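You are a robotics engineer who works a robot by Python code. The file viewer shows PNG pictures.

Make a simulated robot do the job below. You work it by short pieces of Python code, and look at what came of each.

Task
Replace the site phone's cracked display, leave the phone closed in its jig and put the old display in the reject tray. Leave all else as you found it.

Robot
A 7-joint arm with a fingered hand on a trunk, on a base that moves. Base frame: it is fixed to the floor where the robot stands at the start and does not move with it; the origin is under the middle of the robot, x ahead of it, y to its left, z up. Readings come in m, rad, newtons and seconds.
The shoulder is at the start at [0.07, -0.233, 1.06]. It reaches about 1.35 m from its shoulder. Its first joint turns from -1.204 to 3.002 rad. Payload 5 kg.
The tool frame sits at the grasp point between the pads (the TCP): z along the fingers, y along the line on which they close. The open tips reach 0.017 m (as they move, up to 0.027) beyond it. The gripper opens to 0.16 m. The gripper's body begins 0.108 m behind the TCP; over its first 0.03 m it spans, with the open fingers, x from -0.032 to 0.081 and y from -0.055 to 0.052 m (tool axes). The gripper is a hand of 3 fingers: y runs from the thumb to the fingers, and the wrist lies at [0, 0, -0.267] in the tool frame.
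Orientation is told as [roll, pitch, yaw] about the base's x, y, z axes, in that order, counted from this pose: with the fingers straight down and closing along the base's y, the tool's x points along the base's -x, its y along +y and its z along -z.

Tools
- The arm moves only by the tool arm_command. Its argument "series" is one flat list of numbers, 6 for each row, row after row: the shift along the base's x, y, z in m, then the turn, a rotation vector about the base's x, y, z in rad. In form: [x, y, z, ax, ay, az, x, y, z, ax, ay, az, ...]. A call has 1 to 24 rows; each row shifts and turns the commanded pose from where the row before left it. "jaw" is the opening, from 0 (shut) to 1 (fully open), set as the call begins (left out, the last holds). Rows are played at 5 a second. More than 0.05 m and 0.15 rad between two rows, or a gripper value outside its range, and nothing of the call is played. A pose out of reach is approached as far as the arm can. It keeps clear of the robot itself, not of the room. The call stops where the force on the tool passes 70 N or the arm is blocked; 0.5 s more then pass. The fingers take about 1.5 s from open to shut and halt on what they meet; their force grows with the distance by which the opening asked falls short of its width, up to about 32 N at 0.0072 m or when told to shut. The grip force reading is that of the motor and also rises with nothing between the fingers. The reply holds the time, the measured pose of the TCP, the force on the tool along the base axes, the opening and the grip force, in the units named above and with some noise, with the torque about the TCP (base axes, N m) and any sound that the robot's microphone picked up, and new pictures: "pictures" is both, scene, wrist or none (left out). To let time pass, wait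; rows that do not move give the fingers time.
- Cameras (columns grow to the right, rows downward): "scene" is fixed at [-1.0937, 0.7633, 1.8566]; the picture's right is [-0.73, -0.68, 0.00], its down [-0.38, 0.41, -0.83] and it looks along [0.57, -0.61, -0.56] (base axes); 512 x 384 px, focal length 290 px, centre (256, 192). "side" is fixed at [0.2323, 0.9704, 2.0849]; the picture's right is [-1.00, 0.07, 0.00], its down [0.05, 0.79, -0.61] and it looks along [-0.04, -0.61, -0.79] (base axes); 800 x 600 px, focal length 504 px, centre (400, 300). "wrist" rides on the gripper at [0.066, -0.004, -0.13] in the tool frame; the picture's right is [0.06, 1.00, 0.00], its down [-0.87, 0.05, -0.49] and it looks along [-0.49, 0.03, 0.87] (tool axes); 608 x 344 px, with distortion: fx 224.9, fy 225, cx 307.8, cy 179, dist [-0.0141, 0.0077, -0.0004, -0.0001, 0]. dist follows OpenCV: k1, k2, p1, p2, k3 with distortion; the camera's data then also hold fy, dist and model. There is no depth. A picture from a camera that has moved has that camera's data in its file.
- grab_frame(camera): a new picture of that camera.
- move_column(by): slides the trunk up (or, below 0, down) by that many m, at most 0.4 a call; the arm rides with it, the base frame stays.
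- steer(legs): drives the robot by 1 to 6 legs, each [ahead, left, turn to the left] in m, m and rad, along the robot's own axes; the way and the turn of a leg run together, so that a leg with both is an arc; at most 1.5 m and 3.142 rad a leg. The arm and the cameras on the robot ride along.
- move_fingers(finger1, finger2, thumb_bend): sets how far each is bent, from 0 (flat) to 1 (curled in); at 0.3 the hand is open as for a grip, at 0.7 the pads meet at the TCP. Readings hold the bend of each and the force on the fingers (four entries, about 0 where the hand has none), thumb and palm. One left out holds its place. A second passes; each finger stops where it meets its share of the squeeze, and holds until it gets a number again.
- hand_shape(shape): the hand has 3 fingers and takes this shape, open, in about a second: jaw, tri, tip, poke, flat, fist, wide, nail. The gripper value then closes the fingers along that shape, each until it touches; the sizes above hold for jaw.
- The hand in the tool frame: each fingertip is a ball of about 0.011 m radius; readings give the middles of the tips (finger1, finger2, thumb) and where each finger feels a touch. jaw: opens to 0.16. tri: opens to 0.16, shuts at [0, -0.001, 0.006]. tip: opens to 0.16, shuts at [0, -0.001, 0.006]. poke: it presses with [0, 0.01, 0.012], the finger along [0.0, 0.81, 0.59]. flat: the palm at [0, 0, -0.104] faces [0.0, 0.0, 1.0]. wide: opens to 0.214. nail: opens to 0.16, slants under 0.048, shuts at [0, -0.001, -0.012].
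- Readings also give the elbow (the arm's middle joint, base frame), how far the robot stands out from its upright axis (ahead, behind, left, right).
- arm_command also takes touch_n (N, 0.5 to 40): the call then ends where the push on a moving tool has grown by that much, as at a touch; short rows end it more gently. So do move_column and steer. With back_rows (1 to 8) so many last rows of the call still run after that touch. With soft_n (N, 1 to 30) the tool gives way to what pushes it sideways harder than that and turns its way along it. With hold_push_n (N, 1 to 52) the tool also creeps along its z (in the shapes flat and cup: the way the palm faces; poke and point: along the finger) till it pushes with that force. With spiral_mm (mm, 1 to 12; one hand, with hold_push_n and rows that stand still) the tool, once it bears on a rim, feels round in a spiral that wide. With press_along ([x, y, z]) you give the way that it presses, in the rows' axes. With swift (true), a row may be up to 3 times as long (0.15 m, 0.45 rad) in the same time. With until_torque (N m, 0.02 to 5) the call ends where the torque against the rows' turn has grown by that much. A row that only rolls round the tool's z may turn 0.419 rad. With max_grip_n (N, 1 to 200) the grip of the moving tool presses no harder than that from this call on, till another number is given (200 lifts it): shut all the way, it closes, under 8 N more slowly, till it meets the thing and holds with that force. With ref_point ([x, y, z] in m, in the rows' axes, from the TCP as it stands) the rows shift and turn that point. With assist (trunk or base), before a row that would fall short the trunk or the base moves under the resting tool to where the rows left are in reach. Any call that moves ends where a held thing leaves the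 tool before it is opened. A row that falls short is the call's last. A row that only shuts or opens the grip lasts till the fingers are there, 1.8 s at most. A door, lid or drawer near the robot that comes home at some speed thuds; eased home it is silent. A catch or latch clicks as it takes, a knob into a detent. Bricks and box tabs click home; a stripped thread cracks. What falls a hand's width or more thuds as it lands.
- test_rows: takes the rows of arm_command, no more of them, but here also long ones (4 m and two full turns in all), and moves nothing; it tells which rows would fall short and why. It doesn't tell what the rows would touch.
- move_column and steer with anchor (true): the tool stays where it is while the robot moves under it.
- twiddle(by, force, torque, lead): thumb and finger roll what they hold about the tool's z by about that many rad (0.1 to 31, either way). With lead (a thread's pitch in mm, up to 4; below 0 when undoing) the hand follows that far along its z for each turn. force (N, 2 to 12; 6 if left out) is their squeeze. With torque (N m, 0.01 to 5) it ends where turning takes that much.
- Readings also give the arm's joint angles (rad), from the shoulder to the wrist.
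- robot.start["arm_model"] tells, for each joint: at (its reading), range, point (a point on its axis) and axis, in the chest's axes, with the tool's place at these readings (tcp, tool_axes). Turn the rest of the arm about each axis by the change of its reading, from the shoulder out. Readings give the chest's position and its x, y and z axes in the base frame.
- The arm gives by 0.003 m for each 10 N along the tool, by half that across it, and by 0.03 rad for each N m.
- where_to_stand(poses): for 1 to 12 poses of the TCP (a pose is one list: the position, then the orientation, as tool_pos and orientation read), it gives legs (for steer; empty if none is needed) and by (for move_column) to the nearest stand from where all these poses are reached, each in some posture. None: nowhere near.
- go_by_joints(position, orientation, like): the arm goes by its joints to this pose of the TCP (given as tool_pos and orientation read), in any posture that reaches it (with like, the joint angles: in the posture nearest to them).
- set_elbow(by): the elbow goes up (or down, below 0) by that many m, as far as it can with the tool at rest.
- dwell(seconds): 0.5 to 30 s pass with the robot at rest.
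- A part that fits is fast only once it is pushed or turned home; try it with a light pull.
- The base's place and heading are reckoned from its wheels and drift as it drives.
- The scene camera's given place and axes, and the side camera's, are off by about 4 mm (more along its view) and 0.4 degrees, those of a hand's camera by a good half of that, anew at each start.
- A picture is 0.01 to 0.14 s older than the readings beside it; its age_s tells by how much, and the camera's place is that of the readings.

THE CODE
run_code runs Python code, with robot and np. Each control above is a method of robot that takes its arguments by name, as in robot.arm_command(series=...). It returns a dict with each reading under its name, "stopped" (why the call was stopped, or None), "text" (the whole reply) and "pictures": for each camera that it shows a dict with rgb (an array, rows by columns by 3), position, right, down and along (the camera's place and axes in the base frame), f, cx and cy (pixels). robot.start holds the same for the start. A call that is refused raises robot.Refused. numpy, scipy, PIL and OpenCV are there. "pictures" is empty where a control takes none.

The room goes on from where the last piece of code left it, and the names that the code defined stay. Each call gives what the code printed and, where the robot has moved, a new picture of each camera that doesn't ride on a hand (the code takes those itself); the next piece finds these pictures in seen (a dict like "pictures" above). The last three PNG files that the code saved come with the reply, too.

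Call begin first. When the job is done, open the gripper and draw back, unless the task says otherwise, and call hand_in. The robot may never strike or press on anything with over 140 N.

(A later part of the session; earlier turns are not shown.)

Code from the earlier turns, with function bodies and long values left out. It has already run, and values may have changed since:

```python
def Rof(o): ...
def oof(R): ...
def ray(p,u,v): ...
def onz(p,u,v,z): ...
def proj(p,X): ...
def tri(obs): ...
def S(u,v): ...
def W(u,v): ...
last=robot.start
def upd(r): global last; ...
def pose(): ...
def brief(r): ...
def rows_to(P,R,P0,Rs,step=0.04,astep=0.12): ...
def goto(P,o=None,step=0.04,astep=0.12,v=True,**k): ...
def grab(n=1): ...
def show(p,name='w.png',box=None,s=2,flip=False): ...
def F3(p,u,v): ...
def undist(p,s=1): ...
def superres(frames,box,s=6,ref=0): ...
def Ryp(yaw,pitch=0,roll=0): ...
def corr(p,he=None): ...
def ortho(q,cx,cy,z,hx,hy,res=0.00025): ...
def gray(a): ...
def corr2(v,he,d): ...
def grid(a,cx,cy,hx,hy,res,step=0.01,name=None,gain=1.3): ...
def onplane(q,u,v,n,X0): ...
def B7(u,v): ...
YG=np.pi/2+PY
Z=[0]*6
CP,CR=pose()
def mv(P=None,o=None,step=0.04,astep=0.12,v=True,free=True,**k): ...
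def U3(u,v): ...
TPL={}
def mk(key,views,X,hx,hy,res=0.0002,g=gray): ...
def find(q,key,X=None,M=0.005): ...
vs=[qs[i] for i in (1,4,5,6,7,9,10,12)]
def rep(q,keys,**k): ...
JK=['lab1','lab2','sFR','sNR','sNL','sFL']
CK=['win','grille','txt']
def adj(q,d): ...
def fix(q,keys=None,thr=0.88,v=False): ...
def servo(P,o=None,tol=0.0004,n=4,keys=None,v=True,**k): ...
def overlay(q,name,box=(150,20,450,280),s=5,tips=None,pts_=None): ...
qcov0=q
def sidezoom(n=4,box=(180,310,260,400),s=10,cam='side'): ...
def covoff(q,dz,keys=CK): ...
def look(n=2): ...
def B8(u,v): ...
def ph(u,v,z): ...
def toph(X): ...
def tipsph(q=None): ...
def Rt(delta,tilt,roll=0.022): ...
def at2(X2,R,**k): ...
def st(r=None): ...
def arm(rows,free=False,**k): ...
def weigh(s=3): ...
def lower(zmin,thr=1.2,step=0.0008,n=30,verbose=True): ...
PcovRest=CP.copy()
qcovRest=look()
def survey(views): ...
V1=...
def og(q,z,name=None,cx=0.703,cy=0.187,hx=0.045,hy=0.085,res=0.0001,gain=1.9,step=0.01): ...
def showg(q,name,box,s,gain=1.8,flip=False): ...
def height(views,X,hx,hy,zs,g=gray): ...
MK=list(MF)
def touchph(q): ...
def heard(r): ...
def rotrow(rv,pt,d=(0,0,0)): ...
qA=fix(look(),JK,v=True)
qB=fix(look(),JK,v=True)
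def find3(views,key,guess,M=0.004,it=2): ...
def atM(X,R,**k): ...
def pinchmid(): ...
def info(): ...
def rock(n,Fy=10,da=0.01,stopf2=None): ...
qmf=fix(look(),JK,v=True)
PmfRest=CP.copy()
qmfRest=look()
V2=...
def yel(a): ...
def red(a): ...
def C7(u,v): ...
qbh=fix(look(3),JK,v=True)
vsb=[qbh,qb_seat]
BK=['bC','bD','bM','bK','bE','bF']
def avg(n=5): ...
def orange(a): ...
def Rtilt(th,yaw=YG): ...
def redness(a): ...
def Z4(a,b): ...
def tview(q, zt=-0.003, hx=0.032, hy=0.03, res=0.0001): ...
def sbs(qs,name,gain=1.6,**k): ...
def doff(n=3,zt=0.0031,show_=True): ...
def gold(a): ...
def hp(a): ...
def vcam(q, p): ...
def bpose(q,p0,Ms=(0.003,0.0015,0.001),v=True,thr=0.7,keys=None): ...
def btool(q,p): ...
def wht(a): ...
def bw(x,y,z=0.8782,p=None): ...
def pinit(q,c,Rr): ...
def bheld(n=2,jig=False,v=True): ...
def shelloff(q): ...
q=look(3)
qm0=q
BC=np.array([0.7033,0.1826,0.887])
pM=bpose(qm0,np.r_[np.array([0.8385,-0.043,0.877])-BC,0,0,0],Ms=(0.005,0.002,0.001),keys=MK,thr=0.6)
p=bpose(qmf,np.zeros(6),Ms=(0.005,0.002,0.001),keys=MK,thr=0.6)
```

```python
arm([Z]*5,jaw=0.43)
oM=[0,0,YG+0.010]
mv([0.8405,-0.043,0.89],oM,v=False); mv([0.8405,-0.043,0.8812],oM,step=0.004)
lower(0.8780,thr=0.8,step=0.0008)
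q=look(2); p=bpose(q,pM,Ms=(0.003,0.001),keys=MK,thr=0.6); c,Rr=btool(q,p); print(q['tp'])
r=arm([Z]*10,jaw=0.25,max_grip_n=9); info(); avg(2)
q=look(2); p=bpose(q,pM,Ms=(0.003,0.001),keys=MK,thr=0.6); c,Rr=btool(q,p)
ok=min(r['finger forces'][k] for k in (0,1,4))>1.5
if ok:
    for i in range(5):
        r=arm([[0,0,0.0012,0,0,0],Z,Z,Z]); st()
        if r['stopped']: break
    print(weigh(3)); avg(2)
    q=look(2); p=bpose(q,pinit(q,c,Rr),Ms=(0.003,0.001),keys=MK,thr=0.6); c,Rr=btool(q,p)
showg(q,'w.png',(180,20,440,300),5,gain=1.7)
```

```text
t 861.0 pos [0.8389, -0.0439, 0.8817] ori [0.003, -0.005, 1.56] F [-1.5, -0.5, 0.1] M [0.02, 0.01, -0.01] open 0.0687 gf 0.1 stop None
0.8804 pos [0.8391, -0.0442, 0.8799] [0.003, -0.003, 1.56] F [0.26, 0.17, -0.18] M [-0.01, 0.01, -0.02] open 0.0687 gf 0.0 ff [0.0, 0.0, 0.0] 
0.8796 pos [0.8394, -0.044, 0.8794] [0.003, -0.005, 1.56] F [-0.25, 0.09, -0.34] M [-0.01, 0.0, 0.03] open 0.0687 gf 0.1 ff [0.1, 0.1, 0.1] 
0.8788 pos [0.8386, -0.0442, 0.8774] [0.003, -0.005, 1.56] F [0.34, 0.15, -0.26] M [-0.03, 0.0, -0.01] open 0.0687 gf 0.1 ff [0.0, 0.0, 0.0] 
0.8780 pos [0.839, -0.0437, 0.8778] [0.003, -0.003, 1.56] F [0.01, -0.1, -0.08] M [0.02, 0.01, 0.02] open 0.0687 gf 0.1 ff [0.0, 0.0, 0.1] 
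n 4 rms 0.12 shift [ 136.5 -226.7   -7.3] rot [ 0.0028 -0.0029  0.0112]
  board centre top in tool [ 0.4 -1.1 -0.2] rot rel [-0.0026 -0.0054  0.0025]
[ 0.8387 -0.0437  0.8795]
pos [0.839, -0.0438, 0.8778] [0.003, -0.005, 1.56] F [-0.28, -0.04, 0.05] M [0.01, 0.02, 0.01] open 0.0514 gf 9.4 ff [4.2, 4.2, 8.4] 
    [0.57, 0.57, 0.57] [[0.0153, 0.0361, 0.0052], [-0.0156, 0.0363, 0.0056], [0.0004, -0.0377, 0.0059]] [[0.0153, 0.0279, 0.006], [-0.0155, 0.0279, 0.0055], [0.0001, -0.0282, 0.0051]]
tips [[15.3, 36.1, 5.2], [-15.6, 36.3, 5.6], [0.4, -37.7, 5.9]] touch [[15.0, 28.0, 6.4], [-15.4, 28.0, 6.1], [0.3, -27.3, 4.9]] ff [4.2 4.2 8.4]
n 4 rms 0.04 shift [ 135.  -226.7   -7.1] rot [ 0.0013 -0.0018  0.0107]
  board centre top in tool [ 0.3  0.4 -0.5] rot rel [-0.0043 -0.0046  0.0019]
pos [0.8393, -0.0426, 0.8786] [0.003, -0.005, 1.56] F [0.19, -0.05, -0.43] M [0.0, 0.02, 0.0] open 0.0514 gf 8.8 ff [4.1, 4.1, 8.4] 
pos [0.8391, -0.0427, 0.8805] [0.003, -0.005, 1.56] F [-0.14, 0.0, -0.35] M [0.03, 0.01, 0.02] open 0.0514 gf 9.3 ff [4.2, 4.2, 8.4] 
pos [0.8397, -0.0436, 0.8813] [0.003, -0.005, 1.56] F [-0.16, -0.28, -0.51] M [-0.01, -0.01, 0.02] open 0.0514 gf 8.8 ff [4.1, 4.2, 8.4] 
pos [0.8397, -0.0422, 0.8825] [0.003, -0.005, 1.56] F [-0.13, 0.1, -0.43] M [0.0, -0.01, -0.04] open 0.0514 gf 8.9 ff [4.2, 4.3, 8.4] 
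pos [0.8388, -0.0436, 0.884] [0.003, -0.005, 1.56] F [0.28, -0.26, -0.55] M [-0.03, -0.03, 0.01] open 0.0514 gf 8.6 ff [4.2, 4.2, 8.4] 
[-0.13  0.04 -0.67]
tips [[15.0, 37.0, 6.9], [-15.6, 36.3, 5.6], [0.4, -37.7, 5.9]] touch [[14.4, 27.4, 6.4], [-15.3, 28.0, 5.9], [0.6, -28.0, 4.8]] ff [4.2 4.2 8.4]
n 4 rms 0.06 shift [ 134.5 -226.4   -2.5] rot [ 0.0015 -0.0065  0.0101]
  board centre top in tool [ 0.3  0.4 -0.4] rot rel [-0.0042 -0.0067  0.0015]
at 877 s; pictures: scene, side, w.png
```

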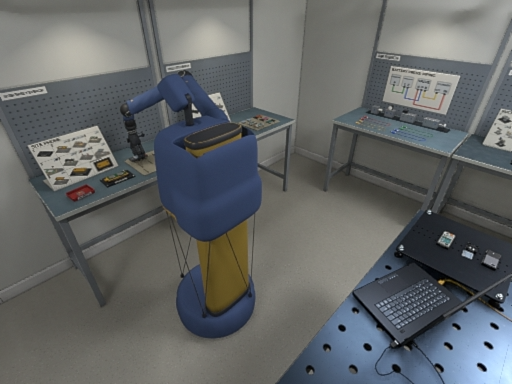

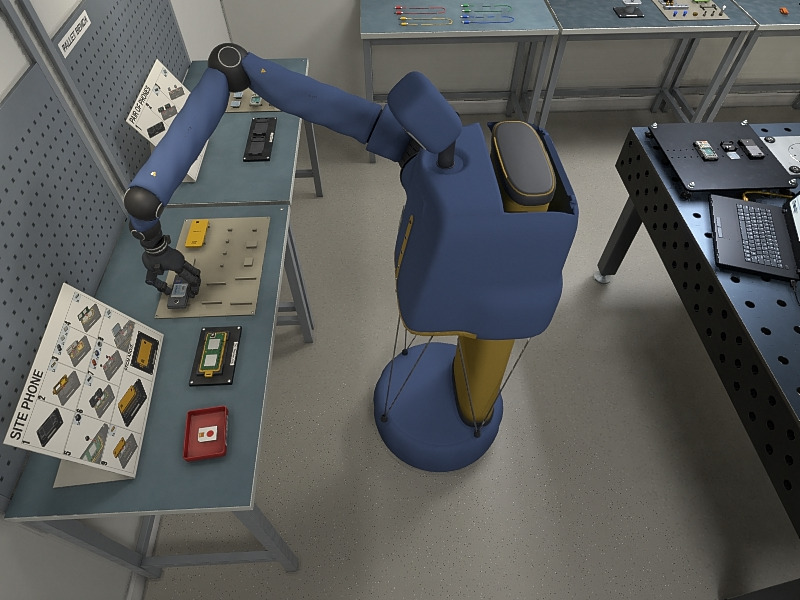

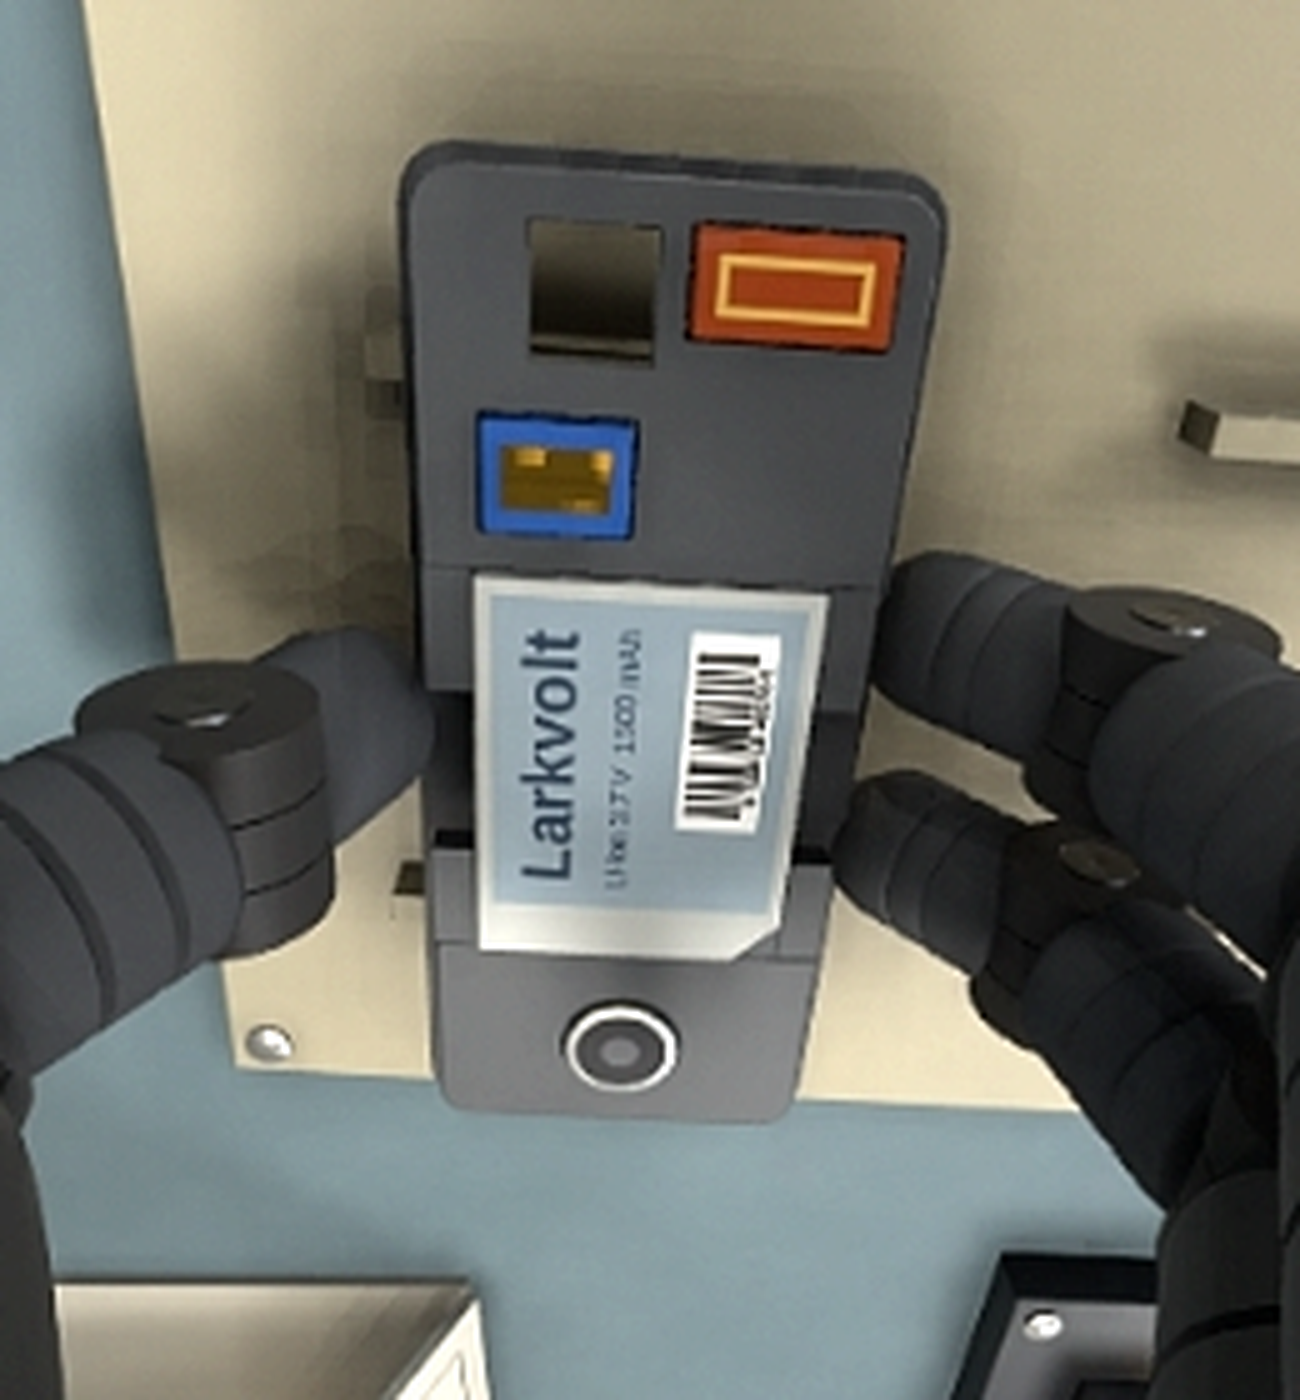

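```python
cH,RH=c.copy(),Rr.copy()
r=mv([CP[0],CP[1],0.915],step=0.005,v=False)
oM=Rtilt(0.004,YG-0.002)
r=mv([0.72,0.0,0.915],oM,step=0.012,v=False)
r=mv([0.7050,0.1823,0.915],oM,step=0.012)
r=mv([0.7050,0.1823,0.902],oM,step=0.004); info()
def held(keys,n=2,v=False):
    q=fix(look(n),JK)
    p=bpose(q,pinit(q,cH,RH),Ms=(0.002,0.001),v=v,thr=0.6,keys=keys)
    return q,p
q,p=held(MK,3,True); btool(q,p); print(q['tp'])
showg(q,'w.png',(180,20,440,300),5,gain=1.7)
```

```text
t 885.6 pos [0.7053, 0.1823, 0.914] ori [0.005, 0.002, 1.549] F [-0.6, 0.5, -0.6] M [-0.01, 0.01, 0.0] open 0.0514 gf 9.3 stop None
t 887.0 pos [0.7048, 0.1817, 0.9025] ori [0.005, 0.0, 1.549] F [-0.6, 0.0, -1.5] M [0.01, 0.04, 0.02] open 0.0514 gf 8.5 stop None
pos [0.7048, 0.1817, 0.9025] [0.005, 0.0, 1.549] F [-0.6, 0.0, -1.5] M [0.01, 0.04, 0.02] open 0.0514 gf 8.5 ff [4.3, 4.1, 8.4] 
    [0.57, 0.57, 0.57] [[0.0147, 0.0361, 0.0071], [-0.0156, 0.0363, 0.0056], [0.0004, -0.0377, 0.0059]] [[0.014, 0.0283, 0.0051], [-0.0149, 0.0284, 0.0056], [0.0, -0.028, 0.0053]]
n 5 rms 0.12 shift [ 1.3 -0.6 15. ] rot [-0.0065 -0.0051  0.0008]
  board centre top in tool [ 0.3  0.4 -0.4] rot rel [-0.0052 -0.0094  0.0024]
[0.705  0.1823 0.9016]
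at 887 s; pictures: scene, side, w.png
```

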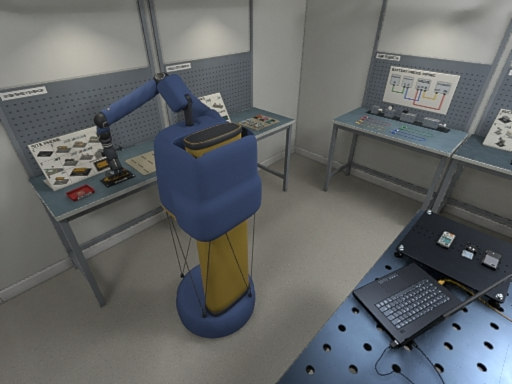

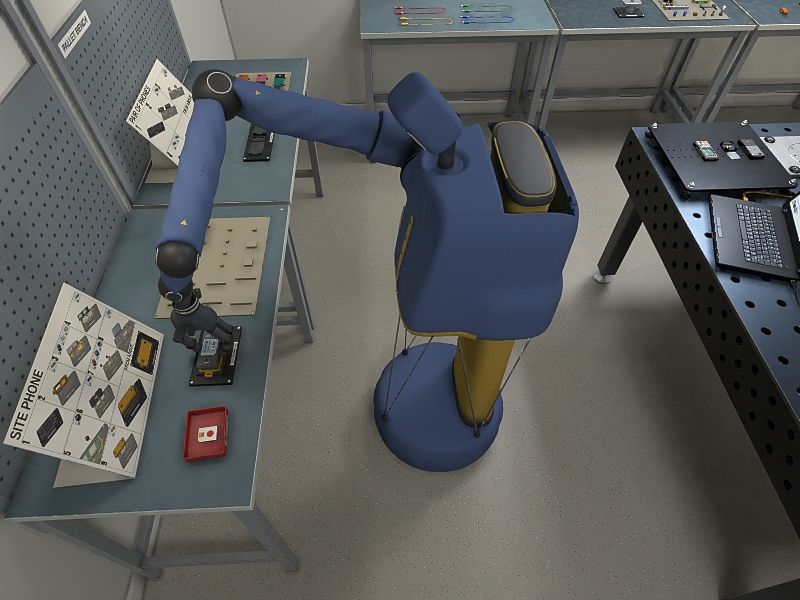

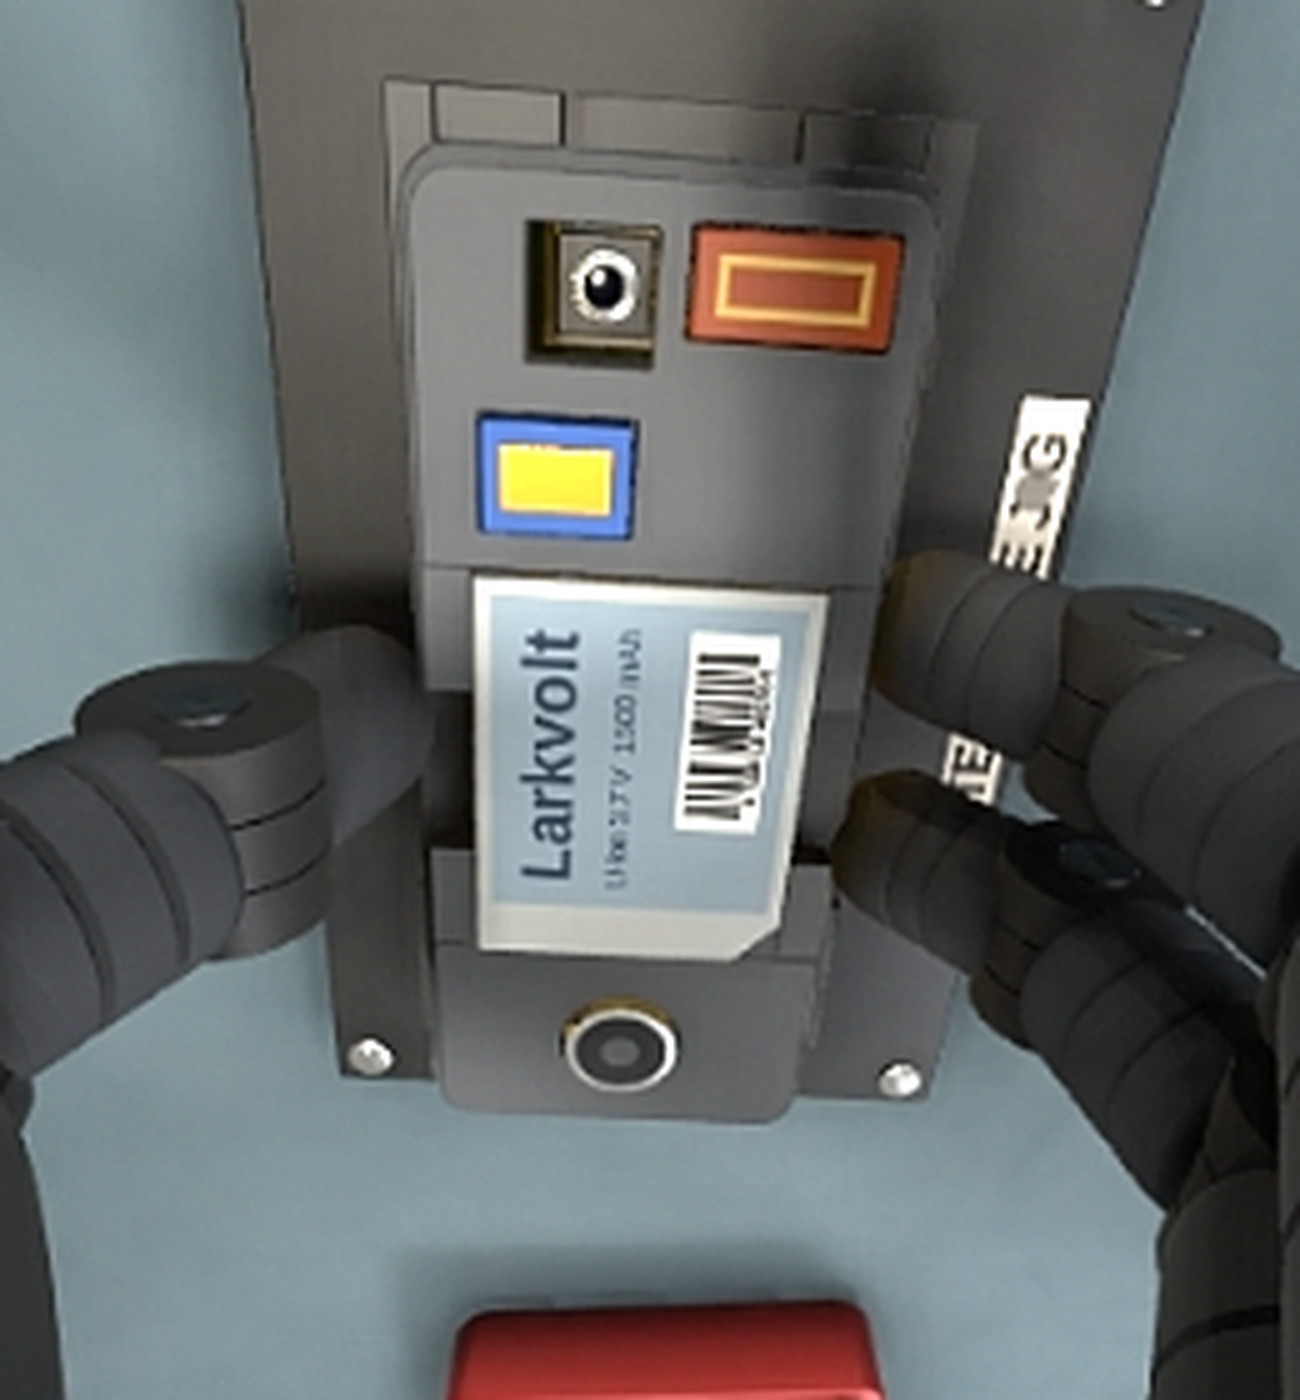

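```python
tgt=np.array([0.0007,-0.0004])
arm([[-0.0005,0.0001,0,0.005,0.004,0],Z,Z,Z]); q,p=held(MK); d=p[:2]-tgt; print('    ',(1000*p[:3]).round(1),p[3:].round(3))
for i in range(22):
    c=np.clip(-0.5*d,-0.0006,0.0006); c[np.abs(d)<0.0003]=0
    F=np.array(last.get('mean force',[0,0,0]))
    if np.abs(F[:2]).max()>0.8: c=np.where(np.abs(F[:2])>0.8,0.0003*np.sign(F[:2]),0)
    r=arm([[float(c[0]),float(c[1]),-0.001 if p[2]>0.003 else -0.0007,0,0,0],Z,Z,Z]); print(CP.round(4),'F',r['mean force'],'M',r['moment'],end=' ')
    q,p=held(MK); d=p[:2]-tgt; print('    ',(1000*p[:3]).round(1),p[3:].round(3))
    if r['stopped'] or r['mean force'][2]>0.6 or CP[2]<0.884: break
info(); rep(q,['tab2'])
showg(q,'w.png',(180,20,440,300),5,gain=1.7)
```

```text
[ 0.7 -1.1 15. ] [-0.     0.003  0.001]
[0.7045 0.1827 0.901 ] F [0.22, -0.02, -0.9] M [0.02, -0.04, 0.01]      [ 0.7 -0.7 13.9] [0.    0.004 0.001]
[0.7045 0.1827 0.9   ] F [0.21, 0.25, -1.2] M [0.03, -0.02, 0.04]      [ 2.  -0.7 12.5] [0.001 0.013 0.001]
[0.7039 0.1829 0.899 ] F [-0.24, -0.57, -0.46] M [0.01, 0.01, 0.01]      [ 1.8 -0.1 12.3] [0.001 0.015 0.001]
[0.7033 0.1829 0.898 ] F [-0.18, -0.38, -0.61] M [-0.03, 0.02, 0.01]      [ 1.1 -0.2 10.5] [0.    0.014 0.002]
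[0.7031 0.1829 0.897 ] F [0.24, -0.05, -0.52] M [0.02, 0.01, 0.01]      [0.5 0.2 9.3] [-0.002  0.013  0.002]
[0.7031 0.1826 0.896 ] F [0.14, -0.17, -0.5] M [-0.02, 0.01, 0.07]      [ 0.7 -0.8  8.8] [-0.002  0.013  0.002]
[0.7031 0.1828 0.895 ] F [0.18, 0.14, -0.75] M [-0.02, 0.03, -0.04]      [ 0.5 -0.4  8.1] [-0.002  0.012  0.002]
[0.7031 0.1828 0.894 ] F [-0.05, 0.1, -0.21] M [-0.03, -0.01, -0.01]      [0.2 0.1 6.9] [-0.002  0.013  0.002]
[0.7034 0.1825 0.893 ] F [-0.18, 0.02, -0.54] M [0.02, -0.02, 0.0]      [ 0.8 -0.1  6.3] [-0.002  0.012  0.002]
[0.7034 0.1825 0.892 ] F [0.29, 0.06, -0.77] M [0.02, 0.01, 0.01]      [ 1.2 -0.2  5.1] [-0.003  0.013  0.003]
[0.7031 0.1825 0.891 ] F [-0.33, 0.15, -0.75] M [0.01, -0.01, -0.01]      [ 0.4 -0.4  4.2] [-0.001  0.012  0.002]
[0.7033 0.1825 0.89  ] F [-0.36, 0.17, -0.69] M [-0.03, -0.03, -0.01]      [-0.4 -0.6  3.6] [-0.002  0.005  0.001]
[0.7038 0.1825 0.889 ] F [-0.14, 0.05, -0.5] M [0.01, -0.02, -0.01]      [-0.1 -0.5  1.7] [0.001 0.004 0.001]
[0.7042 0.1825 0.8883] F [0.22, 0.19, -0.95] M [-0.01, 0.0, 0.01]      [ 1.  -0.2  1.5] [0.002 0.004 0.001]
[0.7042 0.1825 0.8876] F [0.2, -0.14, -0.68] M [0.03, -0.01, 0.0]      [ 0.3 -0.7  1.3] [0.    0.005 0.   ]
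[0.7044 0.1825 0.8869] F [-0.47, 0.38, -0.28] M [0.0, 0.0, 0.01]      [ 0.4 -0.8  0.1] [0.    0.002 0.   ]
[0.7046 0.1827 0.8862] F [0.18, 0.12, 0.33] M [-0.01, -0.01, -0.02]      [ 0.3 -0.2 -0.1] [-0.001  0.001  0.001]
[0.7048 0.1827 0.8855] F [-0.52, 0.41, 2.05] M [-0.02, 0.01, -0.05]      [ 0.2 -0.6  0.3] [ 0.    -0.004 -0.001]
pos [0.7047, 0.1831, 0.8872] [0.013, -0.007, 1.551] F [-0.52, 0.41, 2.05] M [-0.02, 0.01, -0.05] open 0.0518 gf 8.4 ff [4.9, 4.9, 8.9] 
    [0.57, 0.57, 0.57] [[0.015, 0.0361, 0.0061], [-0.0148, 0.0372, 0.0064], [0.0002, -0.0367, 0.0048]] [[0.0143, 0.0277, 0.0057], [-0.0151, 0.0287, 0.0058], [-0.0004, -0.0266, 0.005]]
tab2(0.5,0.2|0.76)
at 904 s; pictures: scene, side, w.png
```

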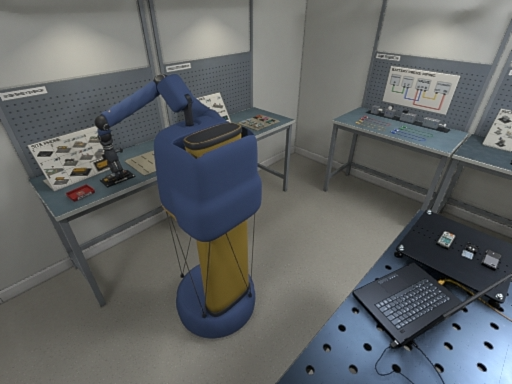

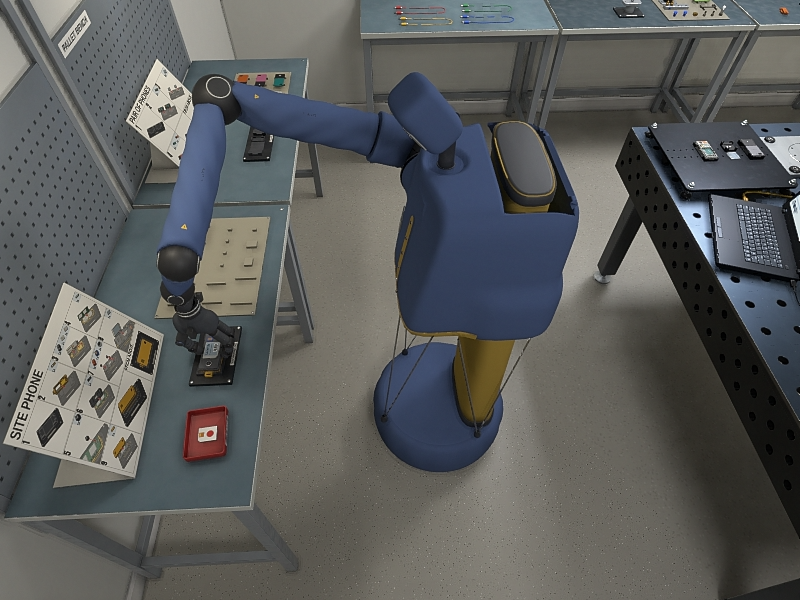

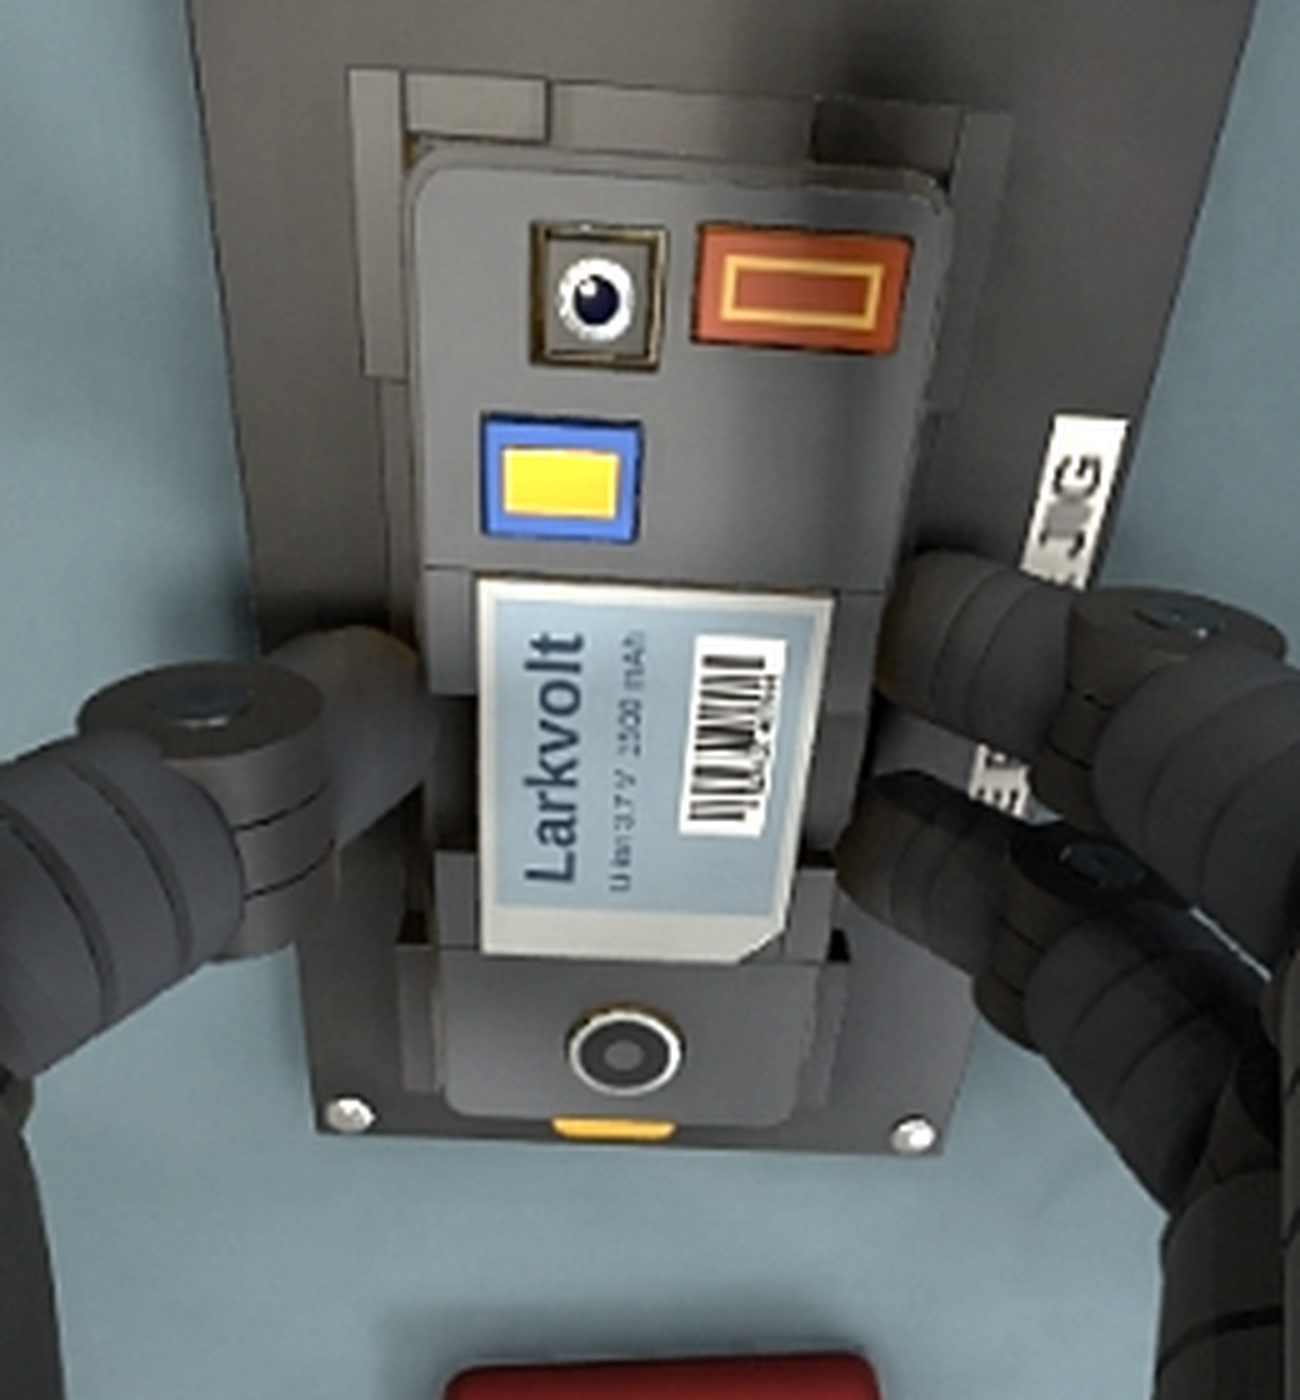

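```python
for i in range(6):
    r=arm([[0,0,-0.0007,0,0,0],Z,Z,Z]); print(CP.round(4),end=' '); st()
    if 'heard' in r['text'] or r['stopped'] or r['mean force'][2]>8: break
info()
q,p=held(MK); print((1000*p[:3]).round(1),p[3:].round(3)); rep(q,['tab2'])
```

```text
>>> heard: snap
[0.7048 0.1827 0.8848] pos [0.7047, 0.1831, 0.8872] [0.013, -0.007, 1.551] F [-0.86, 0.24, 4.86] M [-0.01, -0.02, 0.03] open 0.0513 gf 9.5 ff [4.7, 4.6, 8.1]  heard: snap
pos [0.7047, 0.1831, 0.8872] [0.013, -0.007, 1.551] F [-0.86, 0.24, 4.86] M [-0.01, -0.02, 0.03] open 0.0513 gf 9.5 ff [4.7, 4.6, 8.1]  heard: snap
    [0.57, 0.57, 0.58] [[0.015, 0.0361, 0.0061], [-0.0148, 0.0372, 0.0064], [0.0002, -0.0367, 0.0048]] [[0.0153, 0.0286, 0.0056], [-0.0149, 0.0281, 0.0056], [-0.0001, -0.0282, 0.0053]]
[ 0.3 -0.7  0.3] [ 0.    -0.004 -0.   ]
tab2(0.6,0.2|0.74)
at 905 s; pictures: scene, side
```

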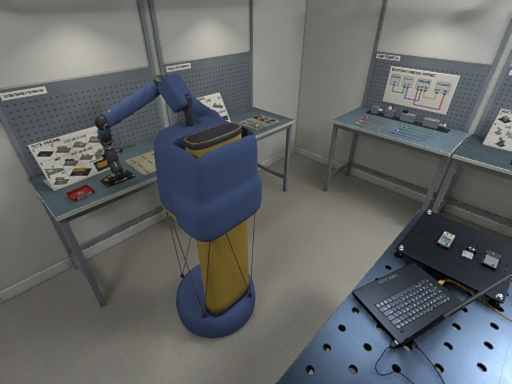

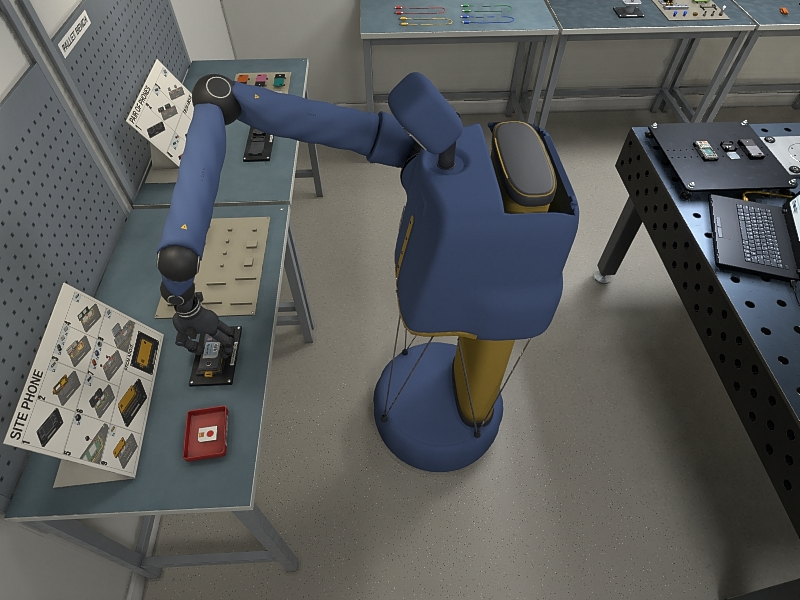

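```python
for i in range(5):
    r=arm([[-0.0001,0,0.0009,0,0,0],Z,Z,Z]); print(CP.round(4),end=' '); st()
    if r['stopped'] or r['mean force'][2]<-2.5: break
print('weight',weigh(3))
q,p=held(MK); print((1000*p[:3]).round(1),p[3:].round(3)); rep(q,['tab2'])
lower(0.8850,thr=0.8,step=0.0007)
arm([[0,0,0.0004,0,0,0],Z,Z,Z]); st()
arm([Z]*8,jaw=0.45); st()
mv([CP[0],CP[1],0.91],step=0.004); mv([0.7033,0.19,0.93],[0,0,YG],v=False)
q=fix(look(3),JK,v=True); p=bpose(q,np.zeros(6),Ms=(0.002,0.001),keys=MK,thr=0.6); rep(q,MK+['tab2'])
showg(q,'w.png',(200,0,420,240),5,gain=1.7)
```

```text
[0.7047 0.1827 0.8857] pos [0.7048, 0.1831, 0.8874] [0.013, -0.007, 1.551] F [-1.49, 0.19, 3.53] M [0.01, 0.0, -0.02] open 0.0513 gf 8.9 ff [4.8, 4.5, 8.1] 
[0.7046 0.1827 0.8866] pos [0.705, 0.1831, 0.8877] [0.011, -0.007, 1.551] F [-0.89, 0.77, 1.4] M [-0.02, -0.07, 0.0] open 0.0509 gf 9.1 ff [4.5, 4.3, 8.0] 
[0.7045 0.1827 0.8875] pos [0.7049, 0.1822, 0.8878] [0.013, -0.007, 1.551] F [-0.6, 0.79, -0.95] M [0.01, 0.0, -0.01] open 0.0508 gf 9.0 ff [4.2, 3.7, 8.1] 
[0.7044 0.1827 0.8884] pos [0.705, 0.1822, 0.8883] [0.013, -0.007, 1.551] F [-0.09, 1.76, -1.27] M [0.03, 0.01, 0.0] open 0.0506 gf 9.2 ff [4.3, 3.8, 7.7] 
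[0.7043 0.1827 0.8893] pos [0.7041, 0.1826, 0.8888] [0.013, -0.007, 1.551] F [0.33, 2.83, -1.36] M [0.05, -0.01, -0.03] open 0.0506 gf 8.7 ff [4.1, 3.8, 8.3] 
weight [ 0.57  2.62 -1.28]
[ 1.  -0.5  2.3] [0.024 0.004 0.004]
tab2(nan,nan|0.00)
0.8886 pos [0.7041, 0.1825, 0.8887] [0.013, -0.007, 1.551] F [0.43, 2.73, -1.16] M [0.01, -0.02, 0.0] open 0.0515 gf 9.2 ff [4.8, 4.1, 9.4] 
0.8879 pos [0.7056, 0.181, 0.8889] [0.013, -0.007, 1.551] F [0.12, 2.55, -1.16] M [0.01, 0.0, -0.01] open 0.0516 gf 8.6 ff [4.9, 4.1, 9.2] 
0.8872 pos [0.7055, 0.1822, 0.8866] [0.013, -0.007, 1.551] F [0.6, 2.49, -1.29] M [0.04, 0.02, 0.01] open 0.0518 gf 9.1 ff [4.9, 4.2, 9.1] 
0.8865 pos [0.7055, 0.1822, 0.8866] [0.013, -0.007, 1.551] F [-0.35, 1.64, -1.49] M [0.01, 0.01, -0.03] open 0.0518 gf 8.4 ff [5.0, 4.3, 8.9] 
0.8858 pos [0.7036, 0.1827, 0.886] [0.013, -0.007, 1.551] F [0.32, 2.66, 0.5] M [0.03, -0.01, -0.01] open 0.0518 gf 9.5 ff [5.0, 4.2, 9.5] 
0.8851 pos [0.7038, 0.1828, 0.8858] [0.013, -0.007, 1.551] F [-0.21, 1.95, 1.89] M [0.01, 0.02, 0.0] open 0.0522 gf 9.0 ff [5.4, 4.6, 9.5] 
pos [0.7036, 0.1827, 0.8859] [0.013, -0.007, 1.551] F [0.75, 2.83, 0.65] M [0.03, -0.01, -0.01] open 0.0521 gf 8.7 ff [4.9, 4.2, 9.7] 
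pos [0.7043, 0.1822, 0.8858] [0.013, -0.007, 1.551] F [0.22, 0.39, 0.16] M [-0.02, 0.01, -0.01] open 0.0706 gf 0.1 ff [0.1, 0.1, 0.0] 
t 924.2 pos [0.7037, 0.1822, 0.9099] ori [0.013, -0.007, 1.551] F [0.8, 0.0, -0.6] M [0.0, -0.02, 0.04] open 0.0708 gf 0.1 stop None
['lab2', 'sNL', 'sFL'] [ 1.0371 -0.3928 -0.9921 -1.9972 -1.4515  0.6403] rms 0.44
n 5 rms 0.16 shift [ 0.6 -0.2  0.1] rot [-0.0005 -0.0016  0.0021]
bat(0.6,-0.2|0.97) bar(0.6,-0.2|0.83) spk(0.5,-0.1|0.96) sim(0.7,-0.1|0.98) vib(0.7,-0.3|0.92) tab2(0.6,0.2|0.95)
at 925 s; pictures: scene, side, w.png
```

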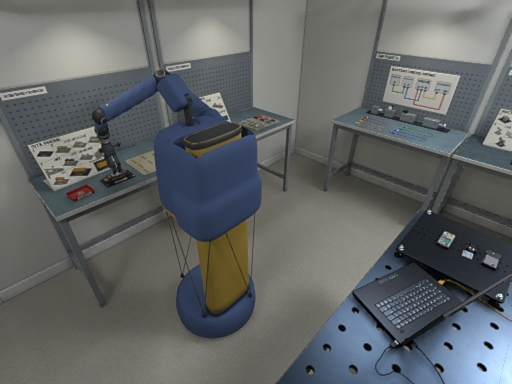

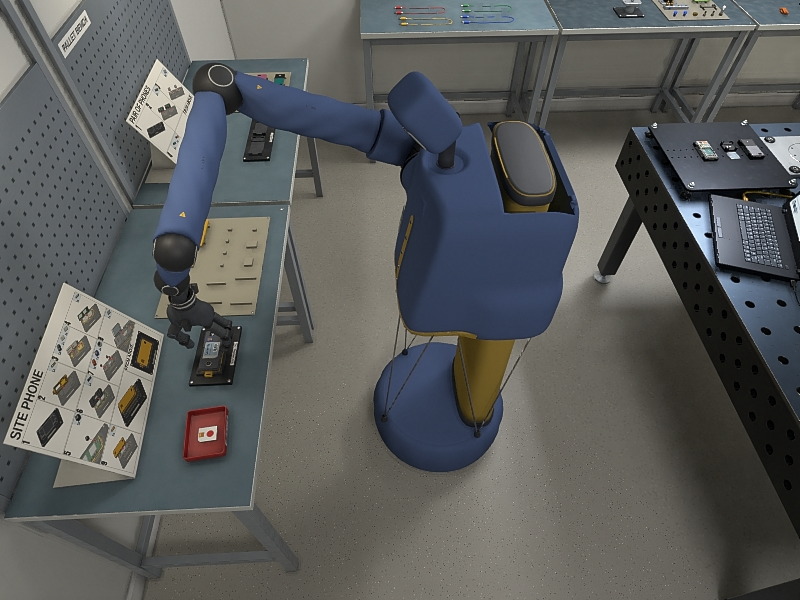

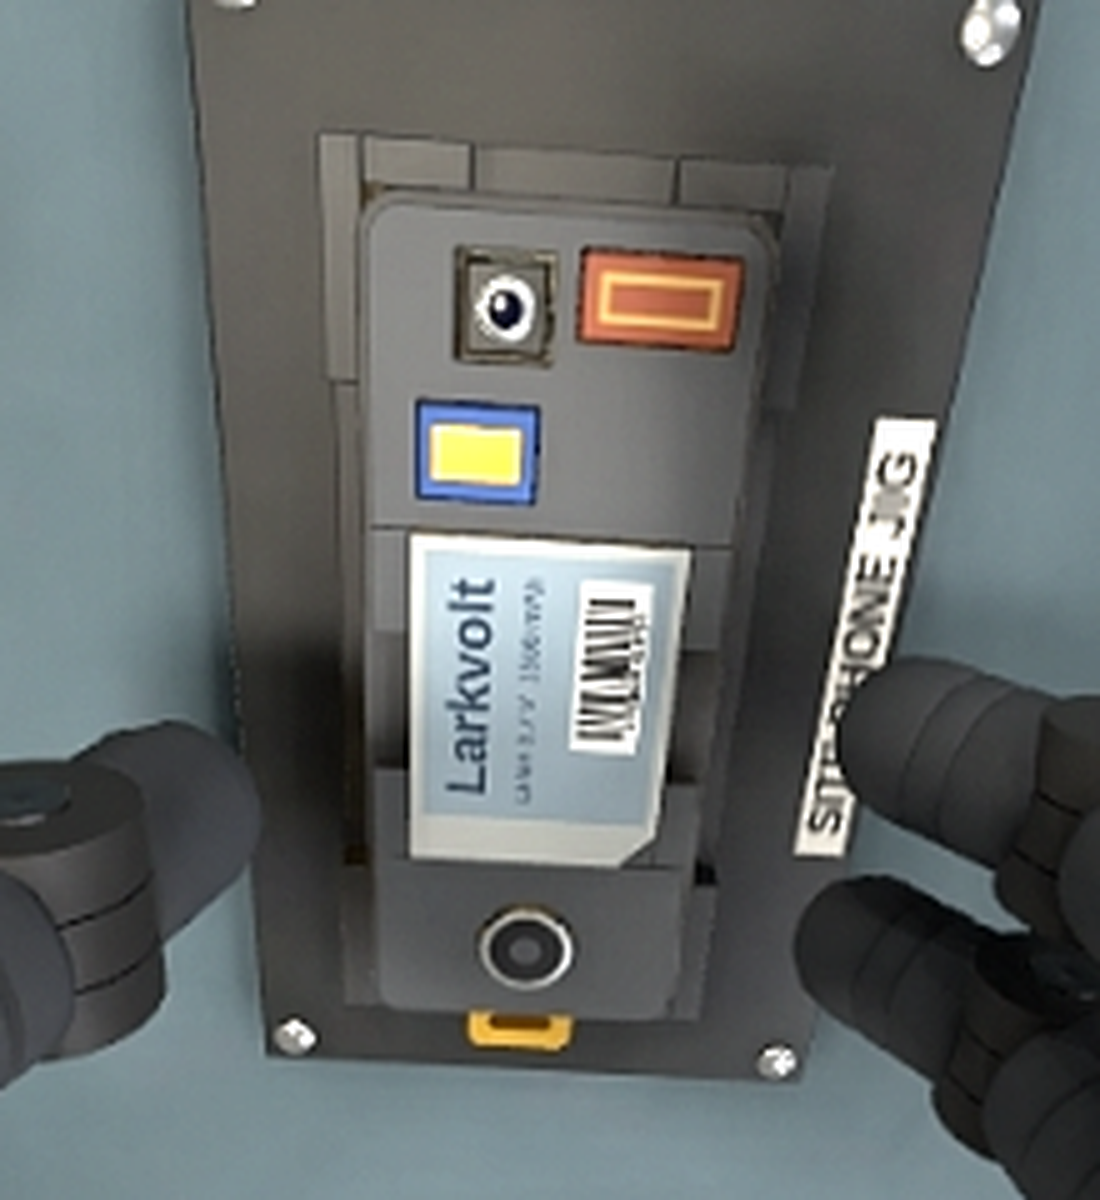

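```python
qFrameIn=q
for v in vs+[qcov0]: print(v['tp'].round(3),end=' '); rep(v,CK+['tab2'])
BC=np.array([0.7035,0.1826,0.891])
arm([Z]*4,jaw=0.55)
mv([0.72,0.0,0.95],[0,0,YG],v=False); mv([0.836,-0.303,0.94],[0,0,YG],v=False); mv([0.837,-0.303,0.905],[0,0,YG])
q=look(3); qc0=q
print(qcovRest['tp'])
pC=bpose(q,np.r_[np.array([0.835,-0.303,0.8745])-BC,0,0,0],Ms=(0.006,0.002,0.001),keys=CK,thr=0.5); btool(q,pC); print(BC+pC[:3])
showg(q,'b.png',(180,20,440,260),5,gain=1.4)
og(vcam(q,pC),0.891,'a.png',gain=1.4); og(qcov0,0.891,'c.png',gain=1.6)
```

```text
[0.68 0.13 0.95] win(-0.1,-0.0|0.99) grille(0.0,-0.0|0.98) txt(0.0,-0.0|0.72) tab2(0.4,1.1|0.60)
[0.69  0.14  0.959] win(0.0,0.0|0.99) grille(-0.0,0.0|0.97) txt(0.0,0.1|0.96) tab2(0.3,0.7|0.92)
[0.689 0.15  0.96 ] win(0.1,0.0|0.98) grille(-0.1,0.0|0.99) txt(-0.0,-0.0|0.70) tab2(0.6,0.7|0.46)
[0.692 0.16  0.95 ] win(-0.0,-0.0|1.00) grille(-0.0,-0.1|0.95) txt(-0.0,-0.1|0.92) tab2(0.7,-0.0|0.43)
[0.69  0.121 0.95 ] win(0.0,0.1|0.99) grille(-0.1,-0.0|0.97) txt(0.1,-0.0|0.94) tab2(0.5,0.4|0.44)
[0.691 0.139 0.981] win(-0.1,0.0|0.99) grille(0.1,0.0|0.92) txt(-0.1,0.0|0.89) tab2(0.4,0.4|0.50)
[0.69  0.142 0.959] win(0.0,-0.0|1.00) grille(0.0,0.0|0.98) txt(-0.1,0.1|0.86) tab2(0.3,0.4|0.42)
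[0.694 0.18  0.929] win(0.0,-0.0|0.99) grille(0.1,0.0|0.97) txt(0.1,-0.0|0.89) tab2(0.6,0.5|0.49)
[0.703 0.182 0.894] win(-0.6,0.2|0.98) grille(-0.7,0.3|0.96) txt(-0.6,0.3|0.88) tab2(-3.5,1.7|0.44)
t 931.3 pos [0.8359, -0.3051, 0.9064] ori [-0.002, -0.005, 1.553] F [-1.6, -0.4, -0.4] M [0.01, -0.01, -0.03] open 0.0871 gf 0.2 stop None
[ 0.835  -0.3035  0.8779]
n 3 rms 0.08 shift [ 132.1 -485.2  -15.9] rot [ 0.0009  0.0001 -0.0017]
  board centre top in tool [-1.1  0.8 32. ] rot rel [-0.0049  0.0013 -0.001 ]
[ 0.8356 -0.3026  0.8751]
at 931 s; pictures: scene, side, b.png, a.png, c.png
```

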